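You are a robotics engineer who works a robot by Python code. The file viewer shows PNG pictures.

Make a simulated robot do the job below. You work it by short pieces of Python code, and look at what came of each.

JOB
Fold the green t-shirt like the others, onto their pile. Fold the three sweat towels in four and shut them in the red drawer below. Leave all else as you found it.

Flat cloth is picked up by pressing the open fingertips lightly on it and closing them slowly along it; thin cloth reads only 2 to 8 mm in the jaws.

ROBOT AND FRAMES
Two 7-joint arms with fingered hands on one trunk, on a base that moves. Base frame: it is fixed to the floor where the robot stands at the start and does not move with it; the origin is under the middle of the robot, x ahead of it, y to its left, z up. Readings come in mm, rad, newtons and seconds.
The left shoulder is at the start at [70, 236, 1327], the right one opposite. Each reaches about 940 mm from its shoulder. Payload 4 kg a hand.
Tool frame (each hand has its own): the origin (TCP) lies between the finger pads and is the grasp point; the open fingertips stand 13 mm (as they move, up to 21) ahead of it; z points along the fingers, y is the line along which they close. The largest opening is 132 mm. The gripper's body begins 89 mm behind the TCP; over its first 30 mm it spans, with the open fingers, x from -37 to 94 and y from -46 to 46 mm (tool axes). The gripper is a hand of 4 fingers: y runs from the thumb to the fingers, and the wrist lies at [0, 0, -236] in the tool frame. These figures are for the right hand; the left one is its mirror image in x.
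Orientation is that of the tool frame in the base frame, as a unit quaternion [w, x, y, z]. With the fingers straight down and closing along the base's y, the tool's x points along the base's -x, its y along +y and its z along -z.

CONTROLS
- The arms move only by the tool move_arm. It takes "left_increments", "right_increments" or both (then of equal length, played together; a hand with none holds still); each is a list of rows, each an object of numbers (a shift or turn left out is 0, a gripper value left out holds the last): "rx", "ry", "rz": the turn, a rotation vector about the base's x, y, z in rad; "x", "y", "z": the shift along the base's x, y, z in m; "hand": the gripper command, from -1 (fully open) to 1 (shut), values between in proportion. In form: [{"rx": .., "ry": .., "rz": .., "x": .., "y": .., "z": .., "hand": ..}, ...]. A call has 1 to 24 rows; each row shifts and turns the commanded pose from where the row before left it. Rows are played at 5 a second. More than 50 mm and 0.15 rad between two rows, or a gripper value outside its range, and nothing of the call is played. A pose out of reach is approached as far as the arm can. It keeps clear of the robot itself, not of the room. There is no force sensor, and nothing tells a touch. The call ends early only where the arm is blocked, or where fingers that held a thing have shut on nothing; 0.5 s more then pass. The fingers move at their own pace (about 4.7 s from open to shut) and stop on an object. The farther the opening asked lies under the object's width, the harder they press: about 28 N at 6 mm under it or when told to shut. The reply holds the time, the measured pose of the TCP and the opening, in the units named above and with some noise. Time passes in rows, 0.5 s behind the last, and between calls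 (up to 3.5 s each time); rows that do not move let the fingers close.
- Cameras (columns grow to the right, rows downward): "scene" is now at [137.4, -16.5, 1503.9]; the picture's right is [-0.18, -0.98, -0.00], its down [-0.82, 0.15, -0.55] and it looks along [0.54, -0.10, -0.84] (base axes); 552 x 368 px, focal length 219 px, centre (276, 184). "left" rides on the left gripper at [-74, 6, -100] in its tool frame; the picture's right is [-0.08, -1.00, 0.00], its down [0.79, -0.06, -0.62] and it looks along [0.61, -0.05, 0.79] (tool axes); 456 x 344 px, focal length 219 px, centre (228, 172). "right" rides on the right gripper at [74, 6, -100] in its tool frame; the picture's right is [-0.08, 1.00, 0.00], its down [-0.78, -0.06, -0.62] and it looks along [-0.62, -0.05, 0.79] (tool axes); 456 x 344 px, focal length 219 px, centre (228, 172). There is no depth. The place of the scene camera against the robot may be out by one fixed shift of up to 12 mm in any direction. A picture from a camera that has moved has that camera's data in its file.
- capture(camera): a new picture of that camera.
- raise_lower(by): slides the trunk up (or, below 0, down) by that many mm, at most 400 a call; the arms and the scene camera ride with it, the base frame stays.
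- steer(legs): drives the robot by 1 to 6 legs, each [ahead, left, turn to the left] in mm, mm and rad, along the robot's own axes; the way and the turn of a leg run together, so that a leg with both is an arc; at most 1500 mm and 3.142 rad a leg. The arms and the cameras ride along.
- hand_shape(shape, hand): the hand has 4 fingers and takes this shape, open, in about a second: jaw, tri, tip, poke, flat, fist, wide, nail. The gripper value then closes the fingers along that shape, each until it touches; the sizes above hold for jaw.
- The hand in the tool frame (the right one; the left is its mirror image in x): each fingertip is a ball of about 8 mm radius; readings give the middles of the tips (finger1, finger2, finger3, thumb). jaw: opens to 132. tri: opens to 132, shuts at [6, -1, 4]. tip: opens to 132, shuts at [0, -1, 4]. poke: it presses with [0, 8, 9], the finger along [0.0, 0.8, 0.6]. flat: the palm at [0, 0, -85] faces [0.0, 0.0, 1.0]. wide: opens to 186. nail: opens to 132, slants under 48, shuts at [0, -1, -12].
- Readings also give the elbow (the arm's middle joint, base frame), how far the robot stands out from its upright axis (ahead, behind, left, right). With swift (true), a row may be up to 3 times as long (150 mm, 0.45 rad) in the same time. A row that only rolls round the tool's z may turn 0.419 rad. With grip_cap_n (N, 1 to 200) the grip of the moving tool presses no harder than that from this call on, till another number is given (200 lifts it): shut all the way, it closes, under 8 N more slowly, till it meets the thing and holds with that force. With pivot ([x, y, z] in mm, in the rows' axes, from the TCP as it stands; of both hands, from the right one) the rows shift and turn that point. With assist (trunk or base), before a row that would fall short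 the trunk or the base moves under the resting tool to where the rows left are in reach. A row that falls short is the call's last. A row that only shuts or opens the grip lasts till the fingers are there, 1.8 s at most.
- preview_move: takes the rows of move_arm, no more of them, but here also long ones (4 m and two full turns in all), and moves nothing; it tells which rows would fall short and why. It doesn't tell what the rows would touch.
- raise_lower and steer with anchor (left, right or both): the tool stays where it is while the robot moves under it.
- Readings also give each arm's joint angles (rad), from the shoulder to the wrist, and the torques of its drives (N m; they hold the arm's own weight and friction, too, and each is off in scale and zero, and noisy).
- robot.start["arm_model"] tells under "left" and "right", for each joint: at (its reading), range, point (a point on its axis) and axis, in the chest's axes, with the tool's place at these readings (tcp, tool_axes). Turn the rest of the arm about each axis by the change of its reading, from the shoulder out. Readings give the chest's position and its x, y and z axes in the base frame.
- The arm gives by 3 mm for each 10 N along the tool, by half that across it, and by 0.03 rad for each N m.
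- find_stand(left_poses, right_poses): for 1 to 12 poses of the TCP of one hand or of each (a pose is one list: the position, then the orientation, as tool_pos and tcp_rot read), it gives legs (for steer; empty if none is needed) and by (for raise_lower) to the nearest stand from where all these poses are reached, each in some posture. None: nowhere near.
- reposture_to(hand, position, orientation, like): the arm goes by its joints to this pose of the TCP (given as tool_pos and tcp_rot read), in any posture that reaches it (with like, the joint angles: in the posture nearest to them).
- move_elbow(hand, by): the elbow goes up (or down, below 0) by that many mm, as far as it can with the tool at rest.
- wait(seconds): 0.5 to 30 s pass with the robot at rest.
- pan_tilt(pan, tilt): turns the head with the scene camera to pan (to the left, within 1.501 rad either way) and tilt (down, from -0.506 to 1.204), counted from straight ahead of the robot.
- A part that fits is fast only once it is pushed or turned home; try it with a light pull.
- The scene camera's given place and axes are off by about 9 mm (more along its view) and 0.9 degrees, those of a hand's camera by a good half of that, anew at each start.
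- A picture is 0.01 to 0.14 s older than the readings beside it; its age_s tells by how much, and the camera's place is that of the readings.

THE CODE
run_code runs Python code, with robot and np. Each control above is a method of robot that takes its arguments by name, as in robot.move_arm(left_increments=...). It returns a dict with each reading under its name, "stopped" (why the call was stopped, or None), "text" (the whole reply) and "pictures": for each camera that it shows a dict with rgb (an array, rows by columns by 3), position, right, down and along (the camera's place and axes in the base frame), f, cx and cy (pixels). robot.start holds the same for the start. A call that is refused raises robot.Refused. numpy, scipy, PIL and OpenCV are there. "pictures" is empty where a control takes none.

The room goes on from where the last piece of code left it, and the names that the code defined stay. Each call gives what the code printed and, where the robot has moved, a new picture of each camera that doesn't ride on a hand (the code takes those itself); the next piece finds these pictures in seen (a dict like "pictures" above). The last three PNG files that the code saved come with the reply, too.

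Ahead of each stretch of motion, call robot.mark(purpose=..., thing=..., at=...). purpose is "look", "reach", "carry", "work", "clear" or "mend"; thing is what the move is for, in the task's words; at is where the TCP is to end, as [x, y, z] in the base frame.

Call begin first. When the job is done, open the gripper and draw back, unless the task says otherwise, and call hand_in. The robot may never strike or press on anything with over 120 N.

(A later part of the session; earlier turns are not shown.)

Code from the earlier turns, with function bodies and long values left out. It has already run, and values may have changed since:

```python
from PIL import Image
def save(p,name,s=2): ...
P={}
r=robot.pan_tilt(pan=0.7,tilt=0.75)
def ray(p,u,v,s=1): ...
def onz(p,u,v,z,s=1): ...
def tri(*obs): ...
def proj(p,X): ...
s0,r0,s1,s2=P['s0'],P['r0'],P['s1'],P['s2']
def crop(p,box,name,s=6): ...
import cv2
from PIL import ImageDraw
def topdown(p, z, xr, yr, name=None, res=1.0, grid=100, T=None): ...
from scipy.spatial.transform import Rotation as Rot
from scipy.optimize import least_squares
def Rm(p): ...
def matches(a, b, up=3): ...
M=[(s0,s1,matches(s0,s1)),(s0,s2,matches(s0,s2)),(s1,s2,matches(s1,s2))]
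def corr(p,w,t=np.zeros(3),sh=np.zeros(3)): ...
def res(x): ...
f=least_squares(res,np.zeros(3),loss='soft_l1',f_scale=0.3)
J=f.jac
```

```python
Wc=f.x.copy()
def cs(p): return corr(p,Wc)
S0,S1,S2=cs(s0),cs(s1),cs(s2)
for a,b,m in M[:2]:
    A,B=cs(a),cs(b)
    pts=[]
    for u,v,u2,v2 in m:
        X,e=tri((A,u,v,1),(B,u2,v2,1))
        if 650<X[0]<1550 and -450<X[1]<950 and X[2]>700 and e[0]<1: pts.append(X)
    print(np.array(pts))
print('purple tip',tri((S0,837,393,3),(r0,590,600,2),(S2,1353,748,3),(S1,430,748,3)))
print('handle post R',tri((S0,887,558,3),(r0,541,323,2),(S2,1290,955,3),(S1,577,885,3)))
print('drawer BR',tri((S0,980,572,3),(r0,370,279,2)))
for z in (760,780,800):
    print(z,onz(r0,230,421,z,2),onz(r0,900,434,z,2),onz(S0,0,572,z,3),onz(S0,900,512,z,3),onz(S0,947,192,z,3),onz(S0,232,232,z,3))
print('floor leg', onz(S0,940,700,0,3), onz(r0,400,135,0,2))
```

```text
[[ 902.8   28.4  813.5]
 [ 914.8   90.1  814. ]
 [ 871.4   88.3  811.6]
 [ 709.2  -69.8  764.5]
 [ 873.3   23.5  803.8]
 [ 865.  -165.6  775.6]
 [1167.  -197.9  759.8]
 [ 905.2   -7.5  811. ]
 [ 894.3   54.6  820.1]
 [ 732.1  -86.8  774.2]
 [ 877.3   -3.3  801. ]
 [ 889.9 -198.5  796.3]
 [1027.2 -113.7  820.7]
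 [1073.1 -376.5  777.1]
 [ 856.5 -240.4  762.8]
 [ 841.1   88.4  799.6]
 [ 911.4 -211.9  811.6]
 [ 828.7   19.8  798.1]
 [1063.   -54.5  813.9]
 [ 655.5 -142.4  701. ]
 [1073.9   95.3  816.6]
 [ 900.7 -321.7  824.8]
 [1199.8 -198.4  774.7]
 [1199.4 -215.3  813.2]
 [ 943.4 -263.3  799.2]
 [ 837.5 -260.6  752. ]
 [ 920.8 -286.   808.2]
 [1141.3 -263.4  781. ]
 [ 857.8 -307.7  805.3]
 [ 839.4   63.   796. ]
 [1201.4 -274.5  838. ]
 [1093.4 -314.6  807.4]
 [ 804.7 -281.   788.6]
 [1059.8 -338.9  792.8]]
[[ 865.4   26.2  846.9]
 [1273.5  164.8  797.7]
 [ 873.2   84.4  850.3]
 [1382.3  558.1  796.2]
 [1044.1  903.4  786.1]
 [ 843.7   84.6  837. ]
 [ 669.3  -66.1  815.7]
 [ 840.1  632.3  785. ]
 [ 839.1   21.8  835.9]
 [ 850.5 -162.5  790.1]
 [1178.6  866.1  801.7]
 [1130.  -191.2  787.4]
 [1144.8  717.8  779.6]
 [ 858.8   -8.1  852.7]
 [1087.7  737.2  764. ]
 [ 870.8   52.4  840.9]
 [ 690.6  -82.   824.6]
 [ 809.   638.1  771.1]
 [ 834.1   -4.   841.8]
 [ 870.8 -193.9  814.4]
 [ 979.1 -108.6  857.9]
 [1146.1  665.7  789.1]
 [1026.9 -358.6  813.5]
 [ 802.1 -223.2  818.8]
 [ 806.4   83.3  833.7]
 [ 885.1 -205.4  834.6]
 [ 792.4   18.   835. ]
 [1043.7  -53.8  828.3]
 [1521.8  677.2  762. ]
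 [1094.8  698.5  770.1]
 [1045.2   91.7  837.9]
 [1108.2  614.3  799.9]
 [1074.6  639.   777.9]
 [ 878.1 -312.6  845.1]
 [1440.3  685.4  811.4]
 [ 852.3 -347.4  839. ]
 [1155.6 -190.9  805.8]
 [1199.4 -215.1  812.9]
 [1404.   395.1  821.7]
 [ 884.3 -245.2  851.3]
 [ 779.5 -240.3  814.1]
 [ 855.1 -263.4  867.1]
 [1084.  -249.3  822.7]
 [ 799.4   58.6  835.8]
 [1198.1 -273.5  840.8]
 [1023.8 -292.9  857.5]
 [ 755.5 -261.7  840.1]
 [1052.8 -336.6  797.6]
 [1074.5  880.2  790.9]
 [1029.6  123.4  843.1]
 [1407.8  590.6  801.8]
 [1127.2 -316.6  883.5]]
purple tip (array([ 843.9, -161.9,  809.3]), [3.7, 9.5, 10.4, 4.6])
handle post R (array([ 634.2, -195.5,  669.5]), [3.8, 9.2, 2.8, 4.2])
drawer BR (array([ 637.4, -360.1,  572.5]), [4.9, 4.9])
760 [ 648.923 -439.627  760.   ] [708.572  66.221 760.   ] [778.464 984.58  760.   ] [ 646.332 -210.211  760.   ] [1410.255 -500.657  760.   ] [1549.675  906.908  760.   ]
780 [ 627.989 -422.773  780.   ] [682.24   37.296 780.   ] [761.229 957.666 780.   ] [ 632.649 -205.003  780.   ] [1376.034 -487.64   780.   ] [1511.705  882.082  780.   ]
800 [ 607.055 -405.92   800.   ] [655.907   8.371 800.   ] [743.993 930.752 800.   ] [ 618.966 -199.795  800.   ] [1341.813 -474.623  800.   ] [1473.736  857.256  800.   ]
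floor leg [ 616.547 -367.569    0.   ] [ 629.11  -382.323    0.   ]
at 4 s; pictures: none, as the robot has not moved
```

```python
AM=robot.start['arm_model']
print(np.array(AM['left']['tool_axes']))
def fk(h,q,full=False):
    m=AM[h]; R=np.eye(3); t=np.zeros(3); pts=[];ax=[]
    for i in range(7):
        a=np.array(m['axis'][i]); a=a/np.linalg.norm(a); p=np.array(m['point'][i])
        pts.append(R@p+t); ax.append(R@a)
        Ri=Rot.from_rotvec(a*(q[i]-m['at'][i])).as_matrix()
        t=R@(p-Ri@p)+t; R=R@Ri
    pos=R@np.array(m['tcp'])+t; Rt=R@np.array(m['tool_axes']).T
    return (pos,Rt,np.array(pts),np.array(ax)) if full else (pos,Rt)
def ik(h,pos,Rt,q0,w=0.02,it=80):
    rg=np.array(AM[h]['range']); q=np.clip(np.array(q0,float),rg[:,0]+.02,rg[:,1]-.02); mid=rg.mean(1); half=(rg[:,1]-rg[:,0])/2
    for k in range(it):
        p,R,pts,ax=fk(h,q,True)
        e=np.r_[(pos-p)/300,Rot.from_matrix(Rt@R.T).as_rotvec()]
        J=np.vstack([np.cross(ax,p-pts).T/300,ax.T])
        Jp=J.T@np.linalg.inv(J@J.T+1e-3*np.eye(6))
        g=-((q-mid)/half)**5/half*(0.3 if k<it-15 else 0)
        dq=Jp@e+(np.eye(7)-Jp@J)@g
        dq*=min(1,0.3/(np.abs(dq).max()+1e-9)); q=np.clip(q+dq,rg[:,0]+.02,rg[:,1]-.02)
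    p,R,pts,ax=fk(h,q,True)
    return q,round(float(np.linalg.norm(p-pos)),1),round(float(Rot.from_matrix(Rt@R.T).magnitude()),3),pts[3]
def Rtool(zdir,ydir):
    z=np.array(zdir,float);z/=np.linalg.norm(z);y=np.array(ydir,float);y-=z*(y@z);y/=np.linalg.norm(y);return np.stack([np.cross(y,z),y,z],1)
def quat(R):
    x,y,z,w=Rot.from_matrix(R).as_quat(); return [float(w),float(x),float(y),float(z)]
def qR(q): return Rot.from_quat([q[1],q[2],q[3],q[0]]).as_matrix()
for h in('left','right'):
    print(h,fk(h,np.zeros(7),True))
qr=np.array(AM['right']['at'])
for sg in (1,-1):
  for h,s in(('left',1),('right',-1)):
    q0=np.array([1.2,0.7,-1.5,1.5,-1.0,-0.3,0])
    for nm,p,zd in [('pinch',(520,s*320,800-1327),(0,0,-1)),('pinch',(640,s*320,800-1327),(0,0,-1)),('lay',(760,s*320,800-1227),(.5,0,-.87)),('hang',(350,s*320,1335-1400),(0.3,-s*.7,-.6)),('hang2',(550,s*320,1335-1400),(0.7,-s*.4,-.6))]:
        yd=np.array([sg,0,0.]);
        print(sg,h,nm,ik(h,np.array(p,float),Rtool(zd,yd),q0))
```

```text
[[-1.     0.    -0.011]
 [ 0.001  1.    -0.005]
 [ 0.011 -0.005 -1.   ]]
left (array([  68.879,  235.874, -942.042]), array([[ 0.   ,  1.   ,  0.003],
       [ 1.   , -0.   , -0.001],
       [-0.001,  0.003, -1.   ]]), array([[  65.9  ,  163.4  ,    0.3  ],
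       [  65.909,  236.7  ,    0.299],
       [  66.253,  236.553, -103.922],
       [  98.334,  236.342, -346.981],
       [  67.866,  236.128, -627.271],
       [  68.109,  236.109, -705.727],
       [  68.313,  236.034, -760.731]]), array([[ 0.   , -1.   ,  0.001],
       [ 1.   , -0.   ,  0.003],
       [-0.003,  0.001,  1.   ],
       [-0.   , -1.   ,  0.001],
       [ 1.   , -0.   ,  0.003],
       [-0.   , -1.   ,  0.001],
       [-0.003,  0.001,  1.   ]]))
right (array([  68.939, -235.209, -941.749]), array([[-0.   ,  1.   ,  0.003],
       [ 1.   ,  0.   , -0.001],
       [-0.001,  0.003, -1.   ]]), array([[  65.9  , -161.1  ,    0.6  ],
       [  65.934, -234.3  ,    0.669],
       [  66.254, -234.421, -103.507],
       [  98.391, -234.584, -346.616],
       [  67.88 , -234.905, -626.891],
       [  68.129, -235.031, -705.344],
       [  68.348, -235.002, -760.345]]), array([[ 0.   , -1.   ,  0.001],
       [-1.   , -0.   , -0.003],
       [ 0.003, -0.001, -1.   ],
       [ 0.   , -1.   ,  0.001],
       [-1.   ,  0.   , -0.003],
       [-0.   , -1.   ,  0.001],
       [ 0.003, -0.001, -1.   ]]))
1 left pinch (array([ 1.233,  0.806, -1.737,  1.427, -1.133, -0.17 ,  2.173]), 0.0, 0.0, array([312.347, 465.957, -91.027]))
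1 left pinch (array([ 1.217,  0.404, -1.583,  0.588, -1.219, -0.054,  1.746]), 0.0, 0.0, array([ 377.188,  344.462, -114.23 ]))
1 left lay (array([ 1.031,  0.611, -1.008,  1.015, -0.926, -0.549,  1.536]), 0.0, 0.0, array([ 332.021,  414.226, -138.631]))
1 left hang (array([ 1.365,  1.993, -0.949,  2.297, -0.927,  0.899,  2.584]), 0.0, 0.0, array([-47.306, 564.007,  41.805]))
1 left hang2 (array([ 1.291,  1.519, -0.834,  2.173, -1.036,  0.081,  2.576]), 0.0, 0.0, array([111.178, 582.425,   8.978]))
1 right pinch (array([ 1.231,  0.809, -1.734,  1.425, -1.132, -0.169,  2.168]), 0.0, 0.0, array([ 311.541, -464.467,  -90.666]))
1 right pinch (array([ 1.216,  0.405, -1.582,  0.582, -1.218, -0.051,  1.741]), 0.0, 0.0, array([ 377.104, -342.366, -113.927]))
1 right lay (array([ 1.031,  0.614, -1.008,  1.013, -0.924, -0.544,  1.534]), 0.0, 0.0, array([ 331.69 , -412.759, -137.779]))
1 right hang (array([ 1.362,  1.997, -0.952,  2.291, -0.927,  0.904,  2.575]), 0.0, 0.0, array([ -48.057, -561.196,   43.263]))
1 right hang2 (array([ 1.279,  1.526, -0.826,  2.17 , -1.03 ,  0.086,  2.571]), 0.0, 0.0, array([ 109.102, -580.279,   10.302]))
-1 left pinch (array([ 1.29 ,  0.798, -1.833,  1.438, -1.089, -0.133, -0.937]), 0.0, 0.0, array([317.753, 464.164, -80.096]))
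-1 left pinch (array([ 1.304,  0.409, -1.891,  0.684, -1.11 ,  0.161, -1.218]), 0.0, 0.0, array([382.523, 347.294, -95.334]))
-1 left lay (array([ 1.261,  0.651, -1.506,  1.047, -0.832, -0.312, -1.319]), 0.0, 0.0, array([348.052, 422.183, -86.977]))
-1 left hang (array([ 1.298,  2.017, -0.915,  2.3  , -0.874,  0.906, -0.547]), 0.0, 0.0, array([-51.88 , 560.88 ,  52.294]))
-1 left hang2 (array([ 1.579,  1.528, -1.134,  2.174, -1.016,  0.085, -0.561]), 0.0, 0.0, array([108.778, 582.58 ,  13.694]))
-1 right pinch (array([ 1.288,  0.801, -1.83 ,  1.435, -1.088, -0.131, -0.943]), 0.0, 0.0, array([ 316.991, -462.654,  -79.743]))
-1 right pinch (array([ 1.303,  0.409, -1.892,  0.679, -1.109,  0.165, -1.222]), 0.0, 0.0, array([ 382.395, -345.224,  -95.167]))
-1 right lay (array([ 1.261,  0.653, -1.506,  1.044, -0.831, -0.308, -1.322]), 0.0, 0.0, array([ 347.643, -420.561,  -86.43 ]))
-1 right hang (array([ 1.294,  2.02 , -0.918,  2.294, -0.874,  0.911, -0.556]), 0.0, 0.0, array([ -52.557, -558.017,   53.927]))
-1 right hang2 (array([ 1.571,  1.534, -1.129,  2.171, -1.012,  0.09 , -0.567]), 0.0, 0.0, array([ 107.018, -580.39 ,   14.488]))
at 4 s; pictures: none, as the robot has not moved
```

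```python
from scipy.spatial.transform import Slerp
from scipy.interpolate import PchipInterpolator
ST={'r':r}
HS=('left','right')
def upd(r,show=True):
    ST['r']=r
    if show: rep()
    return r
def pos(h): return np.array(ST['r'][h+'_tool_pos'],float)
def rot(h): return qR(ST['r'][h+'_tcp_rot'])
def rep():
    r=ST['r']
    print('t',r['time_s'],'stop',r['stopped'],'base',r['robot x, y, heading'],'chest z',r['chest position'][2])
    for h in HS:
        print(' ',h,'uvz',toT(pos(h)).round(1),'w',r[h+'_gripper_width'],'z',(RT().T@rot(h)[:,2]).round(2),'y',(RT().T@rot(h)[:,1]).round(2),'q',np.round(r[h+'_joint angles'],2))
TF=[625.,-420.,-0.095]
def RT(): return Rot.from_euler('z',TF[2]).as_matrix()
def toT(X): return RT().T@(np.array(X,float)-[TF[0],TF[1],0])
def toB(U): return RT()@np.array(U,float)+[TF[0],TF[1],0]
def RtT(z,y): return RT()@Rtool(z,y)
def gv(w): return float(np.clip(1-2*w/132,-1,1))
def mkrows(h,path,start=None):
    # path: list of (pos base, R, width or None)
    p,R=(pos(h),rot(h)) if start is None else start
    rows=[]
    for P_,R_,w in path:
        d=(np.array(P_)-p)/1000; rv=Rot.from_matrix(R_@R.T).as_rotvec()
        row=dict(x=float(d[0]),y=float(d[1]),z=float(d[2]),rx=float(rv[0]),ry=float(rv[1]),rz=float(rv[2]))
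        if w is not None: row['hand']=gv(w)
        rows.append(row); p,R=np.array(P_),R_
    return rows
def cap(c='scene'):
    p=robot.capture(camera=c)['pictures'][c]; p=dict(p); p['cam']=c; return p
print('wood table',onz(S2,797,362,750,3),onz(S2,80,705,750,3))
print('wood leg',onz(S2,690,535,0,3),'white leg',onz(S2,743,697,0,3),toT(onz(S2,743,697,0,3)),toT(onz(S0,392,745,0,3)),toT(onz(S0,940,700,0,3)))
print('orange',tri((S0,1510,205,3),(S1,885,375,3)),onz(S1,885,378,830,3))
print(toB([-330,1000,0]))
```

```text
wood table [1202.117 1066.435  750.   ] [-149.22  1190.662  750.   ]
wood leg [1095.558 1507.729    0.   ] white leg [749.978 901.601   0.   ] [  -0.949 1327.497    0.   ] [  -0.772 1320.056    0.   ] [-13.388  51.393   0.   ]
orange (array([ 1312.2, -1876.9,   619.7]), [19.5, 19.5]) [ 1011.304 -1450.92    830.   ]
[391.345 606.794   0.   ]
at 4 s; pictures: none, as the robot has not moved
```

```python
Rp=Rtool((0,0,-1),(-1,0,0))
robot.mark(purpose='reach',thing='green t-shirt',at=[480,300,1000])
ql=ik('left',np.array([480,300,1000-1327.]),Rp,[1.29,.8,-1.83,1.44,-1.09,-.13,-.94]); print(ql)
upd(robot.reposture_to(hand='left',position=[480,300,1000],orientation=quat(Rp),like=[float(a) for a in ql[0]]))
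def plan(h,wps,n,start=None,ease=True):
    # wps: list of (pos base,R,width); n rows; smooth through waypoints
    p0,R0=(pos(h),rot(h)) if start is None else start
    Ps=np.array([p0]+[w[0] for w in wps],float); Rs=[R0]+[w[1] for w in wps]
    L=[max(np.linalg.norm(Ps[i+1]-Ps[i]),330*Rot.from_matrix(Rs[i+1]@Rs[i].T).magnitude(),1e-3) for i in range(len(wps))]
    s=np.r_[0,np.cumsum(L)]/sum(L)
    sp=PchipInterpolator(s,Ps); sl=Slerp(s,Rot.from_matrix(np.array(Rs)))
    t=np.arange(1,n+1)/n
    if ease: t=0.5*t+0.5*(3*t**2-2*t**3)
    t=np.clip(t,0,s[-1]); out=[]
    for a in t:
        i=min(np.searchsorted(s,a-1e-9)-1,len(wps)-1); i=max(i,0)
        out.append((sp(a),sl(a).as_matrix(),wps[i][2]))
    return out
robot.mark(purpose='reach',thing='green t-shirt',at=[480,-300,1000])
upd(robot.move_arm(right_increments=mkrows('right',plan('right',[((480,-300,1000),Rp,None)],14))))
c=toB([-330,1000,0]); b=ST['r']['robot x, y, heading']
robot.mark(purpose='reach',thing='green t-shirt',at=[float(a) for a in toB([150,700,1000])])
upd(robot.steer(legs=[[float(c[0]-b[0]),float(c[1]-b[1]),float(TF[2]-b[2])]]))
robot.pan_tilt(pan=0,tilt=0.9)
P['s3']=cap(); P['l3']=cap('left'); P['r3']=cap('right')
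save(P['s3'],'a.png',3); save(P['l3'],'b.png',2); save(P['r3'],'c.png',2)
```

```text
(array([ 1.966,  0.898, -2.162,  1.941, -1.23 ,  0.13 , -0.578]), 0.0, 0.0, array([291.011, 492.122,  75.799]))
t 9.3 stop None base [-2.0, -2.2, -0.001] chest z 1325.2
  left uvz [-212.3  702.6  999.5] w 131.9 z [ 0.  0. -1.] y [-1.   -0.09 -0.  ] q [ 1.94  0.94 -2.09  1.97 -1.28  0.1  -0.57]
  right uvz [-148.8  148.4  882.6] w 131.9 z [-0.  0. -1.] y [-0.09  1.    0.  ] q [ 1.49  0.82 -1.87  1.79 -1.23 -0.13  0.96]
t 13.2 stop None base [-2.0, -2.2, -0.001] chest z 1325.6
  left uvz [-212.5  702.4 1000. ] w 131.9 z [ 0.  0. -1.] y [-1.   -0.09 -0.  ] q [ 1.93  0.94 -2.09  1.97 -1.28  0.1  -0.57]
  right uvz [-156.5  105.4 1000.2] w 131.9 z [-0.  0. -1.] y [-1.  -0.1  0. ] q [ 1.92  0.94 -2.08  1.97 -1.29  0.11 -0.58]
t 17.6 stop None base [418.3, 585.8, -0.094] chest z 1325.6
  left uvz [ 181.2 1282.9  999.5] w 131.9 z [-0. -0. -1.] y [-1.  0.  0.] q [ 1.93  0.93 -2.09  1.97 -1.28  0.11 -0.58]
  right uvz [ 180.3  683.7 1000.1] w 131.9 z [-0.  0. -1.] y [-1. -0.  0.] q [ 1.92  0.94 -2.08  1.97 -1.29  0.11 -0.58]
at 19 s; pictures: scene, a.png, b.png, c.png
```

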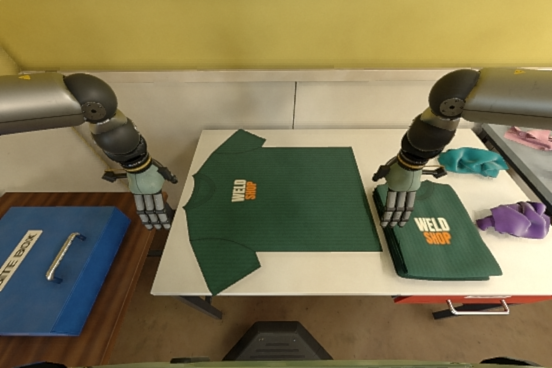

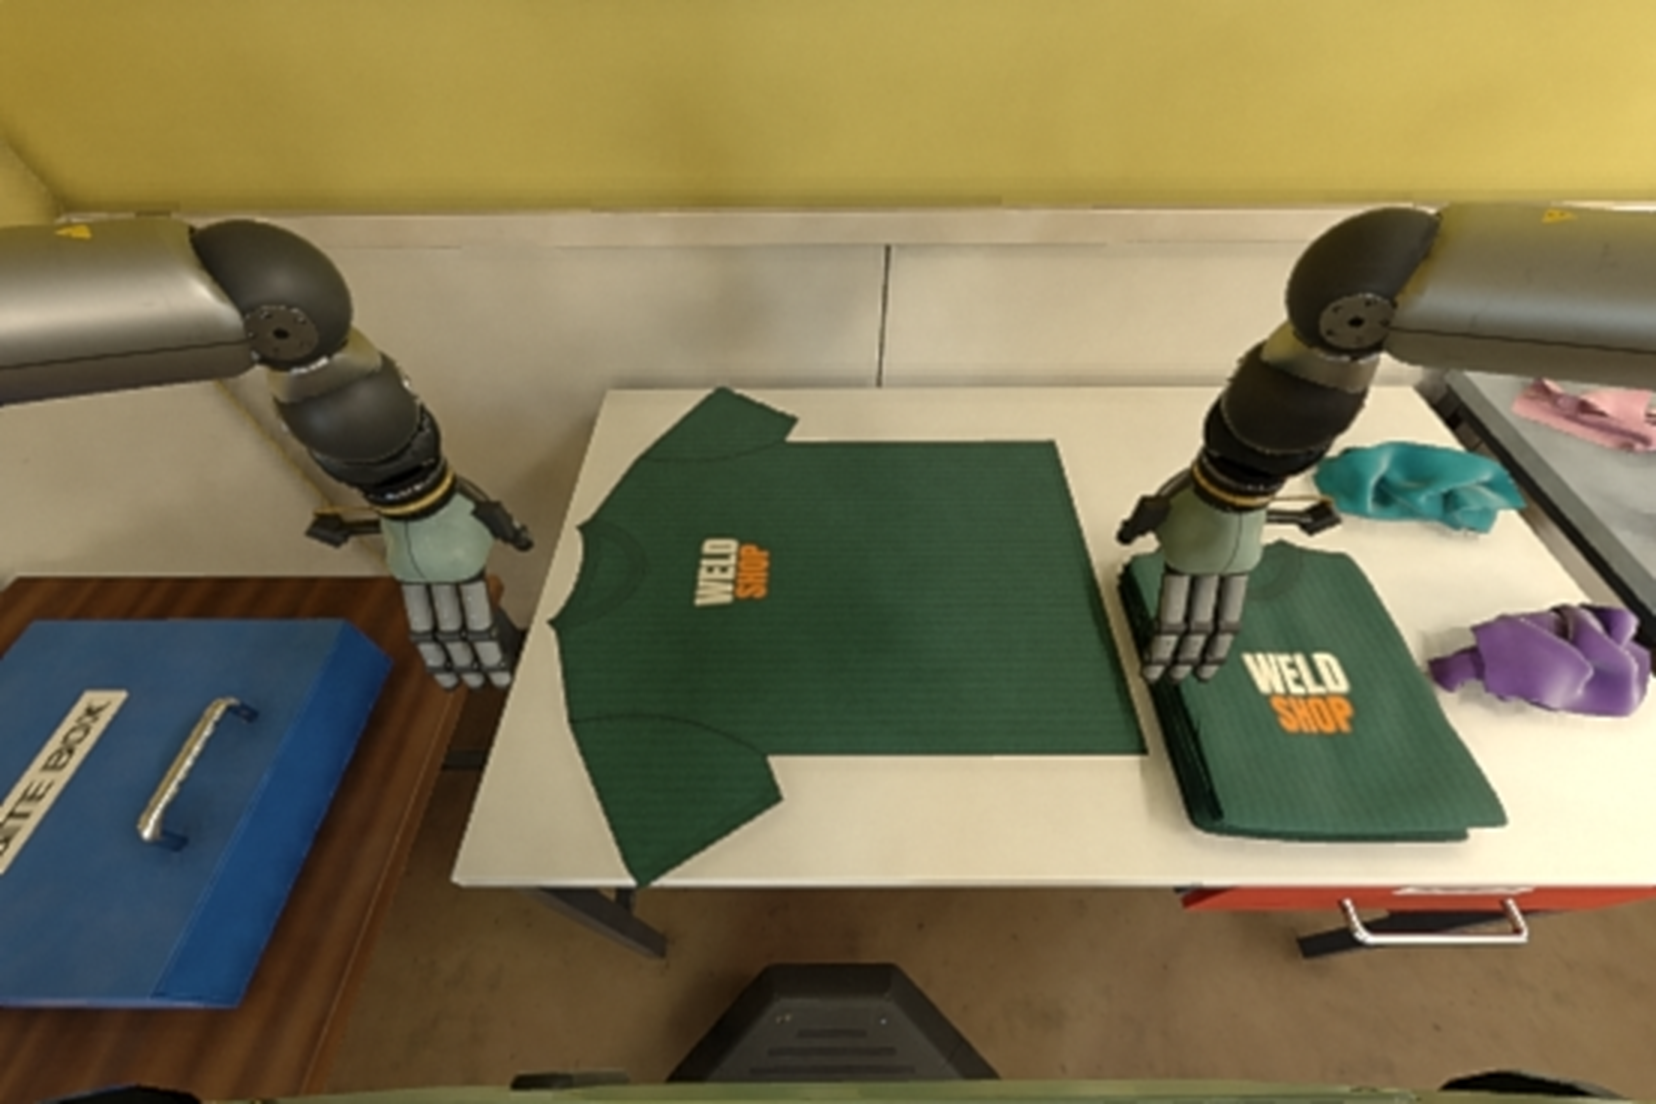

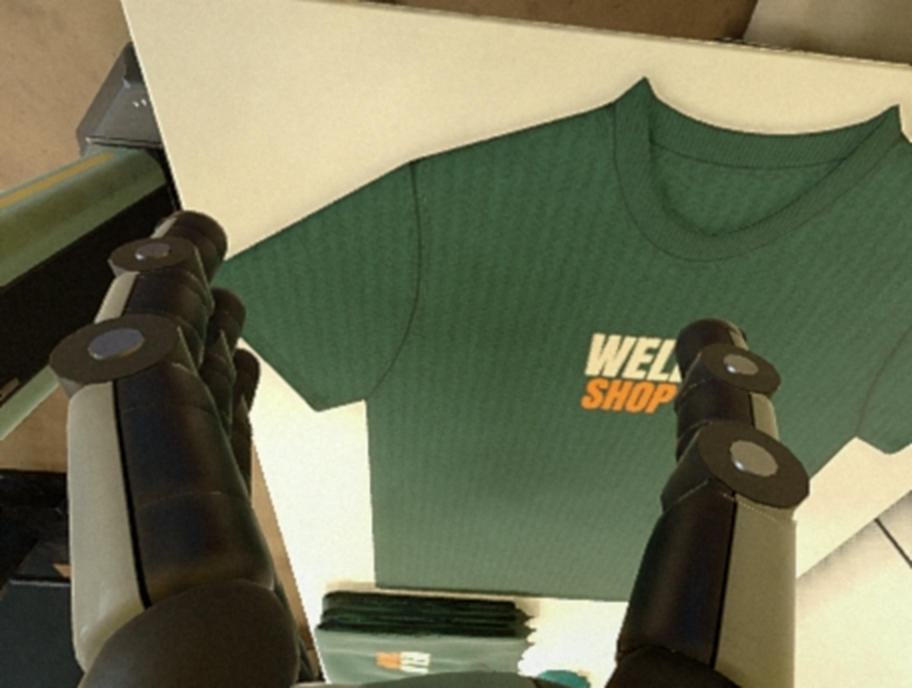

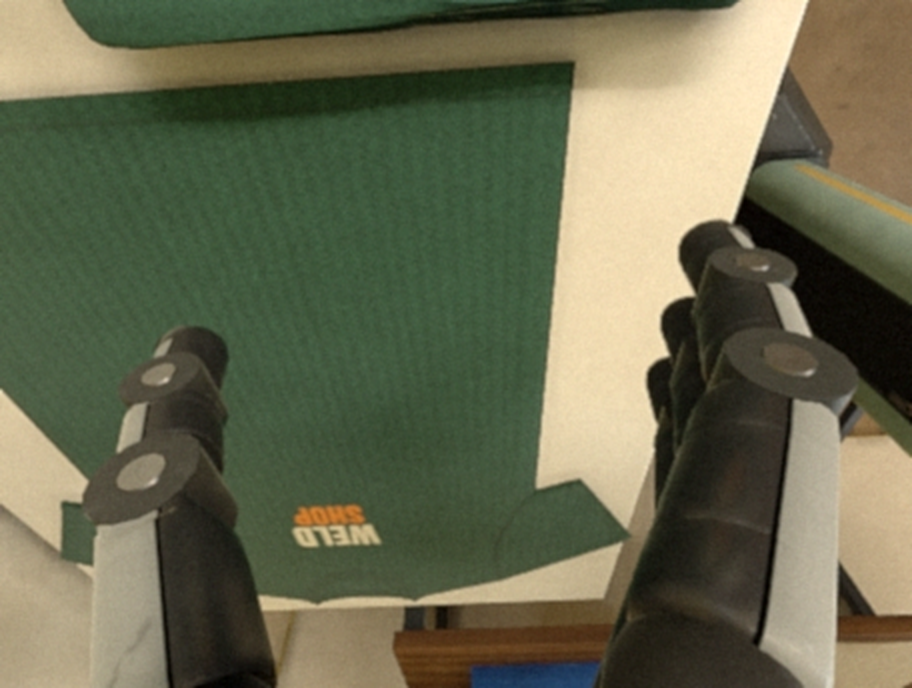

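```python
for k in('s0','s1','s2'): P[k]=dict(P[k]);P[k]['cam']='scene'
P['r0']=dict(P['r0']);P['r0']['cam']='right'
OBS={'A':dict(s3=(1148,753),r3=(573,62),l3=(375,586),s2=(1056,622)),
'B':dict(s3=(1055,440),s0=(616,249),s2=(1202,474)),
'C':dict(s3=(768,755),l3=(366,400),r3=(536,490),s0=(277,480),s2=(842,494)),
'D':dict(s3=(783,799),l3=(317,411),r3=(581,479),s0=(279,510),s2=(831,513)),
'E':dict(s3=(640,886),r3=(631,535),s0=(145,570),s2=(741,497)),
'F':dict(s3=(548,622),l3=(646,76),r3=(416,601),s0=(122,405),s2=(803,398)),
'G':dict(s3=(576,526),l3=(898,104),r3=(319,604),s0=(169,337),s2=(857,371)),
'H':dict(s3=(786,441),l3=(857,437),s0=(382,262),s2=(1012,389)),
'I':dict(s3=(798,417),l3=(890,455),r3=(62,502),s0=(398,244),s2=(1029,384)),
'J':dict(s3=(722,386),r3=(61,560),s0=(337,222),s2=(1002,350)),
'K':dict(s3=(453,880),r3=(603,598),s2=(682,455)),
'L':dict(s3=(609,390),s0=(232,232),s2=(937,326)),
'M':dict(s3=(570,720),l3=(412,160),s0=(120,472)),
'N':dict(s0=(947,192),s1=(470,514))}
CI={'scene':0,'left':1,'right':2}
names=list(OBS)
def cc(p,x=None):
    x=CAL if x is None else x
    i=CI[p['cam']]*6
    return corr(p,x[i:i+3],x[i+3:i+6],x[18:21] if i==0 else np.zeros(3))
def resid(x):
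    zt=x[21]; o=[]
    C={k:cc(P[k],x) for k in('s0','s1','s2','s3','l3','r3')}
    for j,n in enumerate(names):
        X=np.r_[x[22+2*j:24+2*j],zt+(0 if n in'KLN' else 2)]
        for k,(u,v) in OBS[n].items():
            s=3 if k[0]=='s' else 2
            o+=list((proj(C[k],X)-((np.array([u,v])+.5)/s-.5))/0.5)
    for (a,b,m),(ka,kb) in zip(M[:2],(('s0','s1'),('s0','s2'))):
        A,B=C[ka],C[kb]
        for u,v,u2,v2 in m[::2]:
            oa,da=ray(A,u,v); ob,db=ray(B,u2,v2); n=np.cross(ob-oa,da); n/=np.linalg.norm(n); o.append(219*(n@db)/0.5)
    o+=list(x[0:3]/0.012)+list(x[3:6]/[5,5,8])+list(x[6:9]/.006)+list(x[9:12]/4)+list(x[12:15]/.006)+list(x[15:18]/4)+list(x[18:21]/5)
    return np.array(o)
x0=np.r_[Wc,np.zeros(18),780,np.concatenate([onz(cs(P[list(OBS[n])[0]]),*list(OBS[n].values())[0],780,3)[:2] for n in names])]
f=least_squares(resid,x0,loss='soft_l1',x_scale=np.r_[np.tile([.01]*3+[5]*3,3),[5]*(len(x0)-18)])
CAL=f.x[:21].copy(); ZT=f.x[21]
print(CAL.round(4),ZT,'rms',np.sqrt(np.mean(f.fun**2)),np.abs(f.fun).max())
print(np.sqrt(np.diag(np.linalg.inv(f.jac.T@f.jac)))[:22])
PT={n:np.r_[f.x[22+2*j:24+2*j],ZT] for j,n in enumerate(names)}
for n in names: print(n,PT[n].round(0),toT(PT[n]).round(0))
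```

```text
[-0.014 -0.001  0.012  4.45  -0.217 -3.006 -0.004 -0.006 -0.012 -1.184 -1.829 -3.656  0.003  0.013  0.002  0.572 -7.083 -2.443  5.292  1.413 -0.898] 805.1282464771457 rms 2.567323310817828 24.511862674214388
[0.001 0.001 0.001 1.774 2.164 2.168 0.005 0.004 0.003 3.175 3.296 3.979 0.004 0.003 0.002 3.112 4.454 3.316 3.403 3.59  3.644 3.655]
A [791. 202. 805.] [106. 635. 805.]
B [1278.  151.  805.] [596. 631. 805.]
C [834. 615. 805.] [ 110. 1050.  805.]
D [783. 600. 805.] [  61. 1031.  805.]
E [717. 744. 805.] [ -19. 1167.  805.]
F [1033.  879.  805.] [ 283. 1332.  805.]
G [1185.  863.  805.] [ 435. 1330.  805.]
H [1326.  560.  805.] [ 605. 1042.  805.]
I [1372.  538.  805.] [ 653. 1024.  805.]
J [1470.  660.  805.] [ 739. 1155.  805.]
K [743. 929. 805.] [ -11. 1354.  805.]
L [1482.  847.  805.] [ 733. 1343.  805.]
M [895. 834. 805.] [ 150. 1274.  805.]
N [1334. -481.  805.] [711.   7. 805.]
at 19 s; pictures: none, as the robot has not moved
```

```python
def showres(x):
    C={k:cc(P[k],x) for k in P}
    for j,n in enumerate(names):
        X=np.r_[x[22+2*j:24+2*j],x[21]+(0 if n in'KLN' else 2)]
        print(n,{k:tuple((proj(C[k],X)-((np.array(uv)+.5)/(3 if k[0]=='s' else 2)-.5)).round(1).tolist()) for k,uv in OBS[n].items()})
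showres(f.x)
for k in('s3','l3','r3'): print(k,{a:b for a,b in P[k].items() if a!='rgb'})
print(ST['r']['text'])
```

```text
A {'s3': (-0.0, -0.2), 'r3': (0.0, 0.0), 'l3': (0.3, 0.9), 's2': (-1.0, 1.2)}
B {'s3': (-0.4, 0.2), 's0': (-0.1, 0.0), 's2': (0.5, 0.2)}
C {'s3': (-0.2, -0.2), 'l3': (-0.2, 0.0), 'r3': (-0.2, 0.1), 's0': (0.2, 0.4), 's2': (0.3, 0.1)}
D {'s3': (0.1, 0.3), 'l3': (-0.2, -0.4), 'r3': (-0.3, -0.4), 's0': (0.2, -0.3), 's2': (-0.1, -0.2)}
E {'s3': (0.2, -0.1), 'r3': (0.2, 1.2), 's0': (-0.2, -0.1), 's2': (0.4, 0.3)}
F {'s3': (0.0, -0.2), 'l3': (-0.0, -0.0), 'r3': (0.1, -0.1), 's0': (-0.0, 0.1), 's2': (0.3, -0.3)}
G {'s3': (0.1, 0.4), 'l3': (0.1, 0.1), 'r3': (-0.1, 0.3), 's0': (-0.2, -0.2), 's2': (-0.7, 0.0)}
H {'s3': (0.2, -0.3), 'l3': (-0.0, 0.3), 's0': (-0.5, -0.3), 's2': (-0.8, 0.1)}
I {'s3': (0.3, 0.6), 'l3': (0.0, -1.6), 'r3': (-0.1, -0.1), 's0': (0.0, 0.1), 's2': (0.3, 0.0)}
J {'s3': (-0.2, -0.2), 'r3': (0.0, -0.2), 's0': (0.3, -0.1), 's2': (-0.2, 0.0)}
K {'s3': (-0.1, -0.3), 'r3': (0.7, -0.3), 's2': (0.2, -0.8)}
L {'s3': (-0.1, 0.1), 's0': (0.3, -0.4), 's2': (-0.7, 0.1)}
M {'s3': (0.0, 0.7), 'l3': (0.1, 0.0), 's0': (-0.1, -0.2)}
N {'s0': (0.4, 0.5), 's1': (-0.7, -0.3)}
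s3 {'position': array([ 565.4,  573.5, 1510.5]), 'right': array([-0.096, -0.995,  0.   ]), 'down': array([-0.783,  0.076, -0.617]), 'along': array([ 0.615, -0.059, -0.787]), 'f': 219.2, 'cx': 276.0, 'cy': 184.0, 'age_s': 0.122, 'cam': 'scene'}
l3 {'position': array([ 928.8,  913.5, 1099.5]), 'right': array([ 1.   , -0.019, -0.001]), 'down': array([-0.015, -0.785,  0.619]), 'along': array([-0.013, -0.619, -0.785]), 'f': 219.4, 'cx': 228.0, 'cy': 172.0, 'age_s': 0.116, 'cam': 'left'}
r3 {'position': array([ 856.3,  170. , 1098.8]), 'right': array([-0.985,  0.172,  0.001]), 'down': array([0.135, 0.772, 0.62 ]), 'along': array([ 0.106,  0.611, -0.784]), 'f': 219.4, 'cx': 228.0, 'cy': 172.0, 'age_s': 0.119, 'cam': 'right'}
time_s: 17.6
left_tool_pos: [927.1, 839.9, 999.5]
left_tcp_rot: [-0.002, -0.672, 0.74, -0.001]
left_gripper_width: 131.9
left_shape: jaw
left_fingertips: [[-23.1, 74.2, 4.6], [0.6, 73.5, 4.7], [22.7, 74.1, 5.1], [-0.7, -75.8, 3.9]]
left_joint angles: [1.932, 0.934, -2.094, 1.967, -1.278, 0.11, -0.578]
left_joint torques: [16.44, -1.88, 7.94, -0.95, -0.18, -0.01, 0.12]
left_elbow: [755.0, 1056.2, 1391.9]
right_tool_pos: [869.3, 243.5, 1000.1]
right_tcp_rot: [0.001, -0.673, 0.74, 0.002]
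right_gripper_width: 131.9
right_shape: jaw
right_fingertips: [[23.1, 74.0, 5.1], [-0.2, 74.3, 4.6], [-23.4, 73.4, 4.8], [0.2, -75.4, 3.7]]
right_joint angles: [1.923, 0.942, -2.077, 1.969, -1.288, 0.106, -0.583]
right_joint torques: [18.02, -2.89, 8.15, -1.08, -0.55, -0.13, 0.12]
right_elbow: [658.9, 62.0, 1390.0]
trunk travel left (down, up): [-805.0, 135.0]
robot x, y, heading: [418.3, 585.8, -0.094]
stands out: [570.0, 290.0, 580.0, 580.0]
chest position: [425.3, 587.7, 1325.6]
chest axes: [[0.9954, -0.0954, -0.0039], [0.0954, 0.9954, -0.0004], [0.0039, 0.0001, 1.0]]
head pan, tilt: [0.702, 0.752]
at 19 s; pictures: none, as the robot has not moved
```

```python
TF[:]=[595.,-399.,-0.111]
for n in names: print(n,toT(PT[n]).round(0))
S0,S1,S2,S3=[cc(P[k]) for k in('s0','s1','s2','s3')]
for nm,o in dict(FR=((S3,1506,823,3),(S0,804,475,3),(S1,427,865,3)),neckR=((S3,1281,541,3),(S0,749,303,3),(S2,1311,594,3)),BR=((S3,1350,555,3),(S0,790,308,3),(S1,330,699,3)),BL=((S3,1132,557,3),(S0,607,322,3),(S2,1160,530,3)),print_TL=((S3,1243,654,3),(S0,661,378,3))).items():
    X,e=tri(*o); print(nm,toT(X).round(0),e)
topdown(S3,807,(-100,850),(0,1450),'a.png',T=TF)
topdown(S3,850,(-50,500),(250,750),'b.png',res=.5,grid=50,T=TF)
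topdown(S0,850,(-50,500),(250,750),'c.png',res=.5,grid=50,T=TF)
rep()
```

```text
A [128. 619. 805.]
B [618. 623. 805.]
C [ 125. 1034.  805.]
D [  76. 1014.  805.]
E [  -6. 1149.  805.]
F [ 293. 1319.  805.]
G [ 446. 1320.  805.]
H [ 620. 1034.  805.]
I [ 669. 1017.  805.]
J [ 752. 1149.  805.]
K [  -0. 1336.  805.]
L [ 744. 1337.  805.]
M [ 161. 1259.  805.]
N [743.   0. 805.]
FR [ 44. 318. 846.] [1.9, 2.2, 1.1]
neckR [392. 388. 846.] [2.1, 3.1, 3.1]
BR [360. 322. 856.] [0.2, 1.7, 1.9]
BL [353. 595. 861.] [1.0, 3.3, 2.5]
print_TL [220. 509. 862.] [0.4, 0.4]
t 17.6 stop None base [418.3, 585.8, -0.094] chest z 1325.6
  left uvz [ 192.8 1268.1  999.5] w 131.9 z [-0. -0. -1.] y [-1.   -0.01  0.  ] q [ 1.93  0.93 -2.09  1.97 -1.28  0.11 -0.58]
  right uvz [ 201.4  668.9 1000.1] w 131.9 z [-0.  0. -1.] y [-1.   -0.02  0.  ] q [ 1.92  0.94 -2.08  1.97 -1.29  0.11 -0.58]
at 19 s; pictures: a.png, b.png, c.png
```

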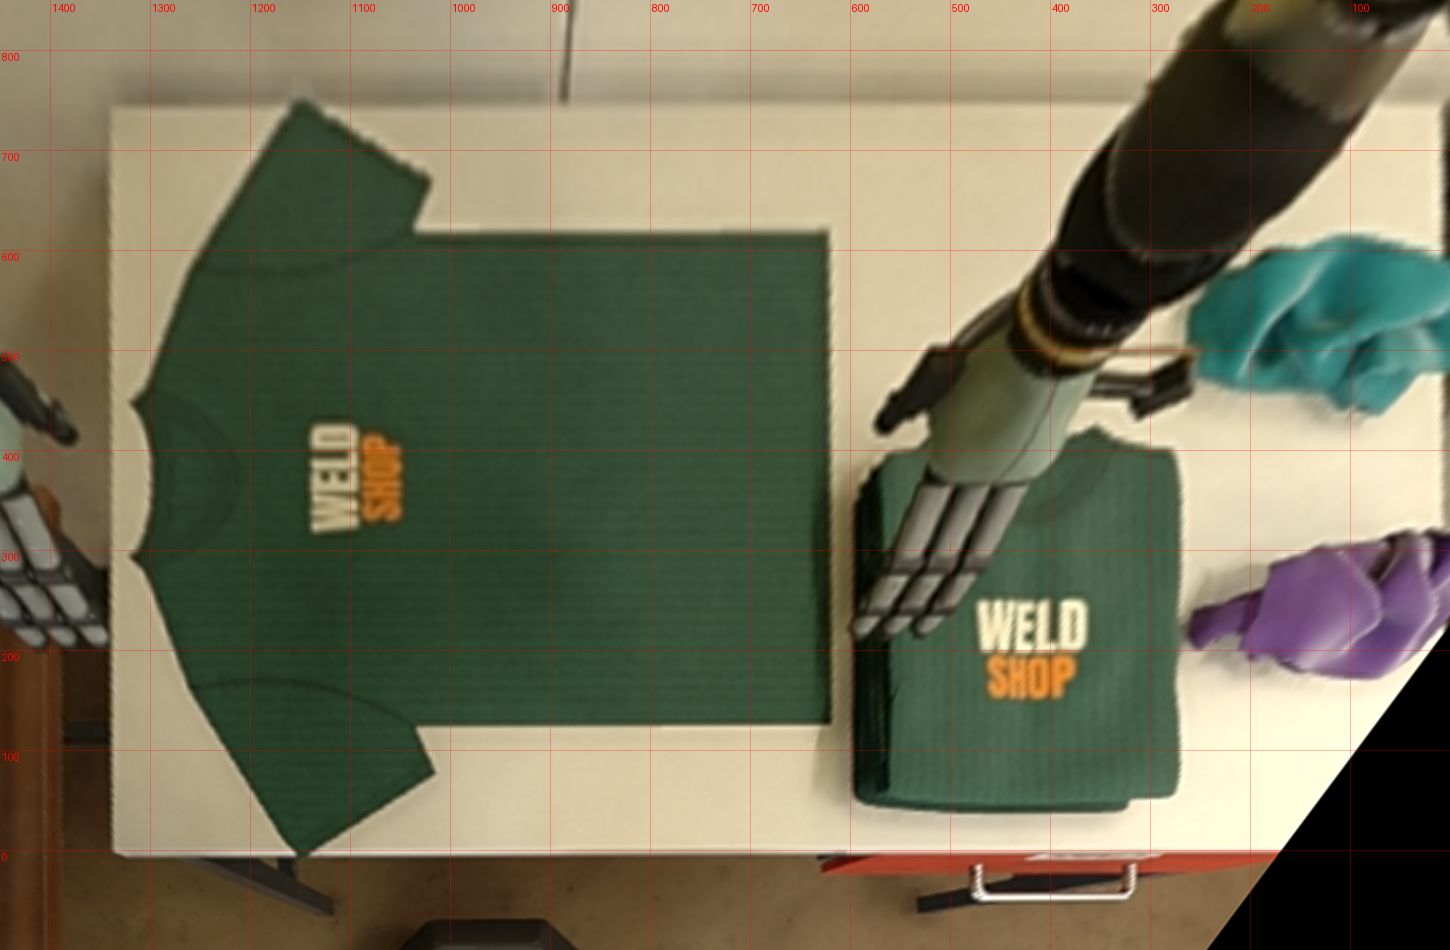

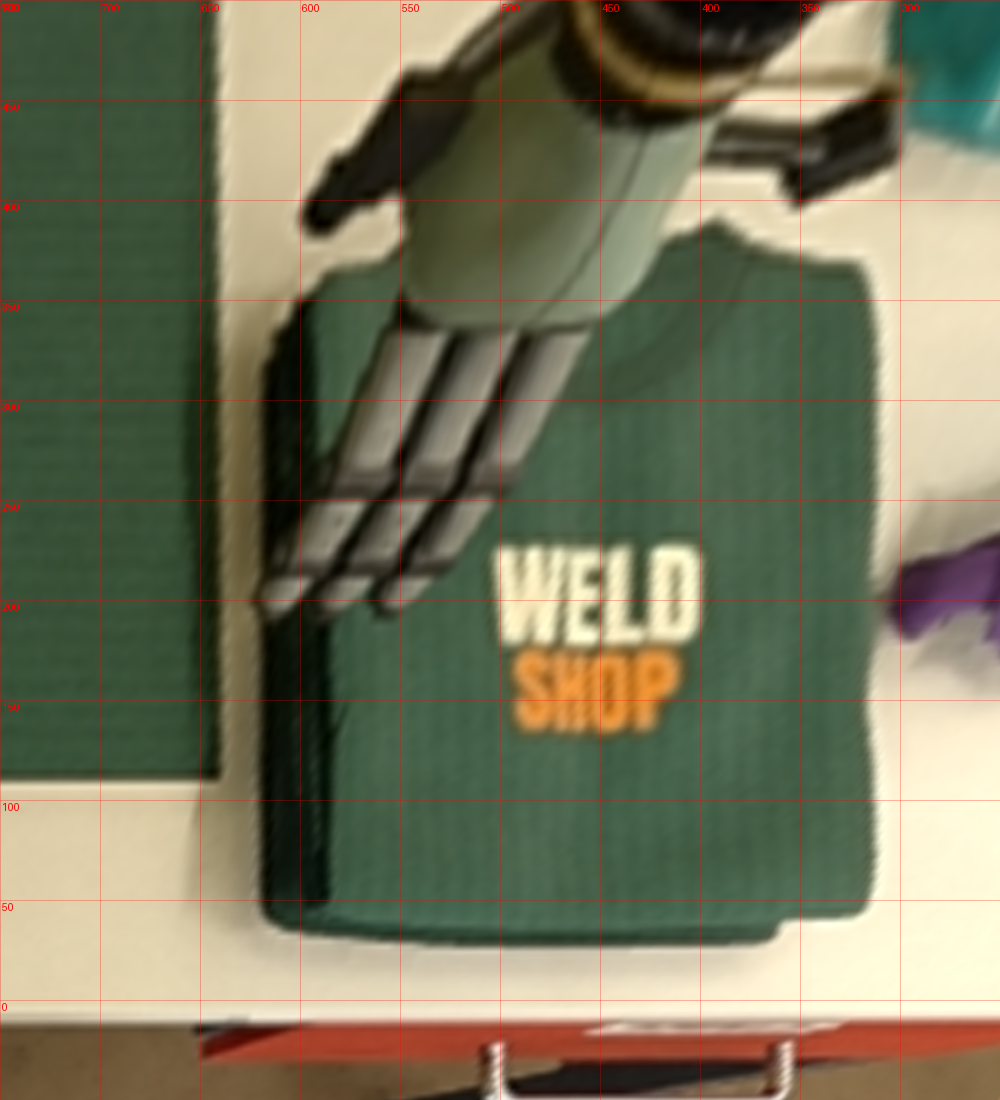

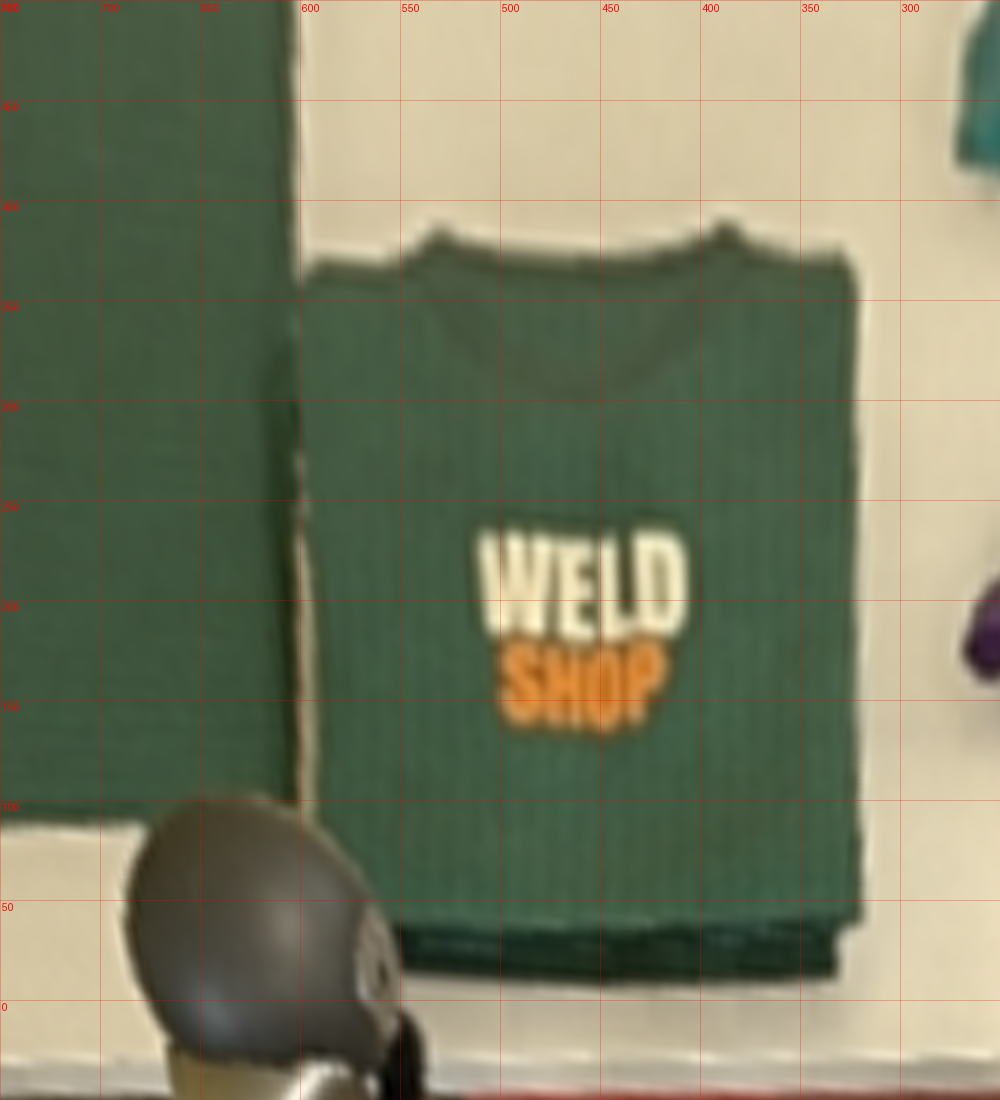

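```python
CMD={}
def sync(h): CMD[h]=(pos(h),rot(h))
def play(L=None,R=None,show=True,**kw):
    n=max(len(L or []),len(R or [])); rows={}
    for h,pa in(('left',L),('right',R)):
        if pa:
            pa=list(pa)+[(pa[-1][0],pa[-1][1],None)]*(n-len(pa))
            rows[h]=mkrows(h,pa,CMD[h]); ST['end'+h]=pa[-1][:2]
    for i in range(0,n,24):
        r=robot.move_arm(**{h+'_increments':rows[h][i:i+24] for h in rows},**kw); upd(r,False)
        if r['stopped']:
            print('STOPPED',r['stopped']); [sync(h) for h in rows]; rep(); return r
    for h in rows: CMD[h]=ST['end'+h]
    if show:
        rep(); print('  err',{h:(RT().T@(pos(h)-CMD[h][0])).round(1).tolist() for h in rows})
    return r
def W(u,v,z,zd=(0,0,-1),yd=(-1,0,0),w=None): return (toB([u,v,z]),RtT(zd,yd),w)
def pl(h,wps,n,ease=True): return plan(h,wps,n,CMD[h],ease)
def mark(p,t,uvz): robot.mark(purpose=p,thing=t,at=[float(a) for a in toB(uvz)])
def tq(): 
    for h in HS: print('  tq',h,ST['r'][h+'_joint torques'],ST['r'][h+'_fingertips'])
for h in HS: sync(h)
mark('reach','green t-shirt',[236,1250,826])
play(pl('left',[W(236,1250,870,w=48),W(236,1250,838,w=48)],12),pl('right',[W(236,657,870,w=48),W(236,657,838,w=48)],12)); tq()
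P['l4']=cap('left'); P['r4']=cap('right'); save(P['l4'],'b.png',2); save(P['r4'],'c.png',2)
```

```text
t 22.4 stop None base [418.3, 585.8, -0.094] chest z 1327.1
  left uvz [ 236.  1250.3  837.9] w 46.8 z [-0.    0.01 -1.  ] y [-1.  0.  0.] q [ 1.58  0.71 -2.17  1.6  -0.98 -0.02 -0.7 ]
  right uvz [235.7 656.2 838.3] w 47.9 z [ 0. -0. -1.] y [-1. -0. -0.] q [ 1.58  0.8  -2.16  1.62 -0.98 -0.03 -0.74]
  err {'left': [0.0, 0.3, -0.1], 'right': [-0.3, -0.8, 0.3]}
  tq left [19.49, 1.61, 6.95, -0.53, -0.15, 0.11, 0.07] [[-23.2, 32.1, 4.3], [-0.3, 31.9, 5.2], [23.4, 32.2, 5.9], [0.2, -32.9, 3.7]]
  tq right [20.51, -0.06, 7.42, -0.54, -0.42, -0.14, 0.08] [[23.2, 30.6, 5.4], [-0.1, 32.4, 4.8], [-23.7, 31.4, 4.7], [0.1, -33.6, 4.3]]
at 22 s; pictures: scene, b.png, c.png
```

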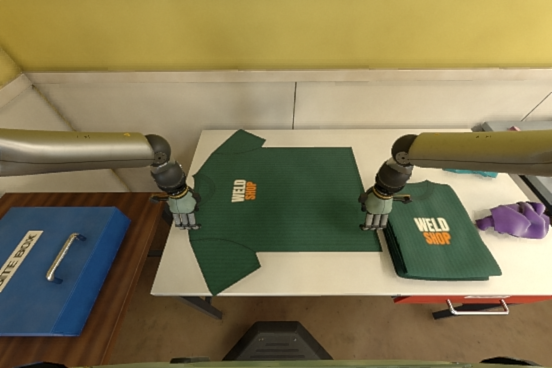

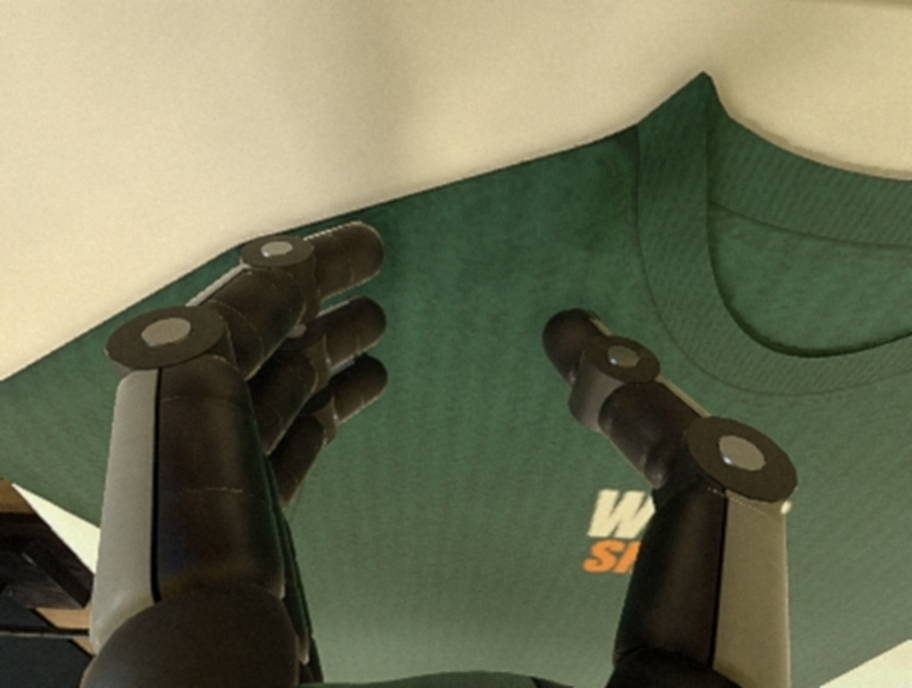

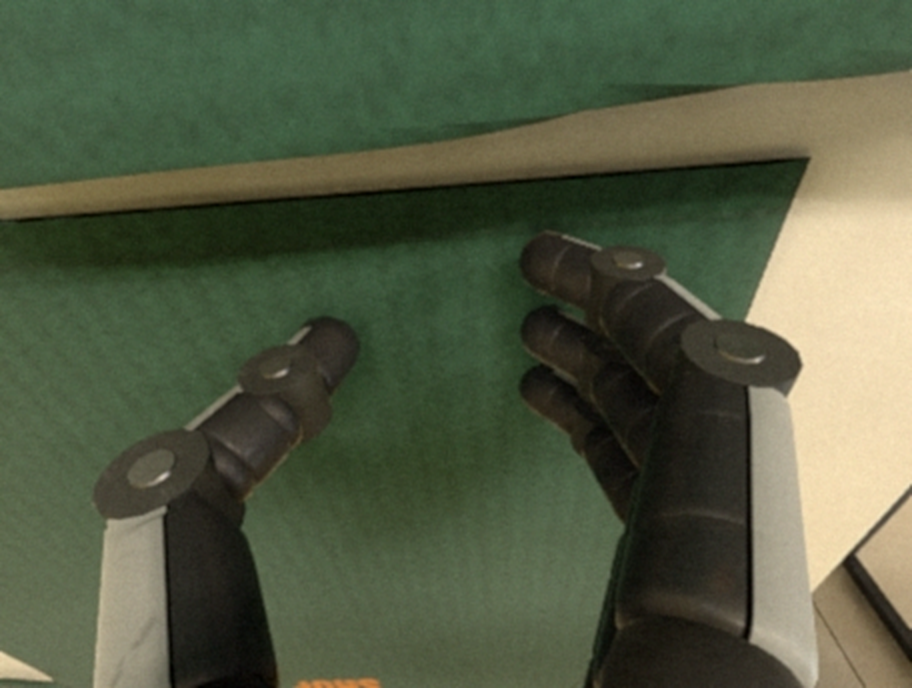

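```python
X,e=tri((cc(P['l3']),646,76,2),(cc(P['l4']),705,71,2),(S3,548,622,3)); print(toT(X),e)
X,e=tri((cc(P['r3']),573,62,2),(cc(P['r4']),809,157,2),(S3,1148,753,3)); print(toT(X),e)
print(toT(onz(cc(P['l4']),705,71,807,2)),toT(onz(cc(P['r4']),809,157,807,2)))
for k,h in(('l4','left'),('r4','right')):
    for t in ST['r'][h+'_fingertips']:
        print(k,(proj(cc(P[k]),pos(h)+rot(h)@np.array(t))+.5)*2,(proj(P[k],pos(h)+rot(h)@np.array(t))+.5)*2)
crop(P['l4'],(280,10,456,220),'a.png',5)
crop(P['l3'],(290,20,456,150),'b.png',6)
```

```text
[ 292.766 1318.344  807.7  ] [0.7, 0.8, 0.5]
[128.264 618.615 804.3  ] [1.2, 0.9, 0.6]
[ 293.259 1317.531  807.   ] [131.325 617.165 807.   ]
l4 [347.141 246.885] [334.923 239.782]
l4 [353.995 316.361] [343.75  312.405]
l4 [357.948 373.675] [349.226 371.985]
l4 [569.635 336.445] [565.795 330.55 ]
r4 [558.081 271.057] [568.847 240.432]
r4 [559.137 342.332] [569.264 316.592]
r4 [550.964 399.852] [560.344 377.829]
r4 [335.898 357.11 ] [341.731 331.797]
at 22 s; pictures: a.png, b.png
```

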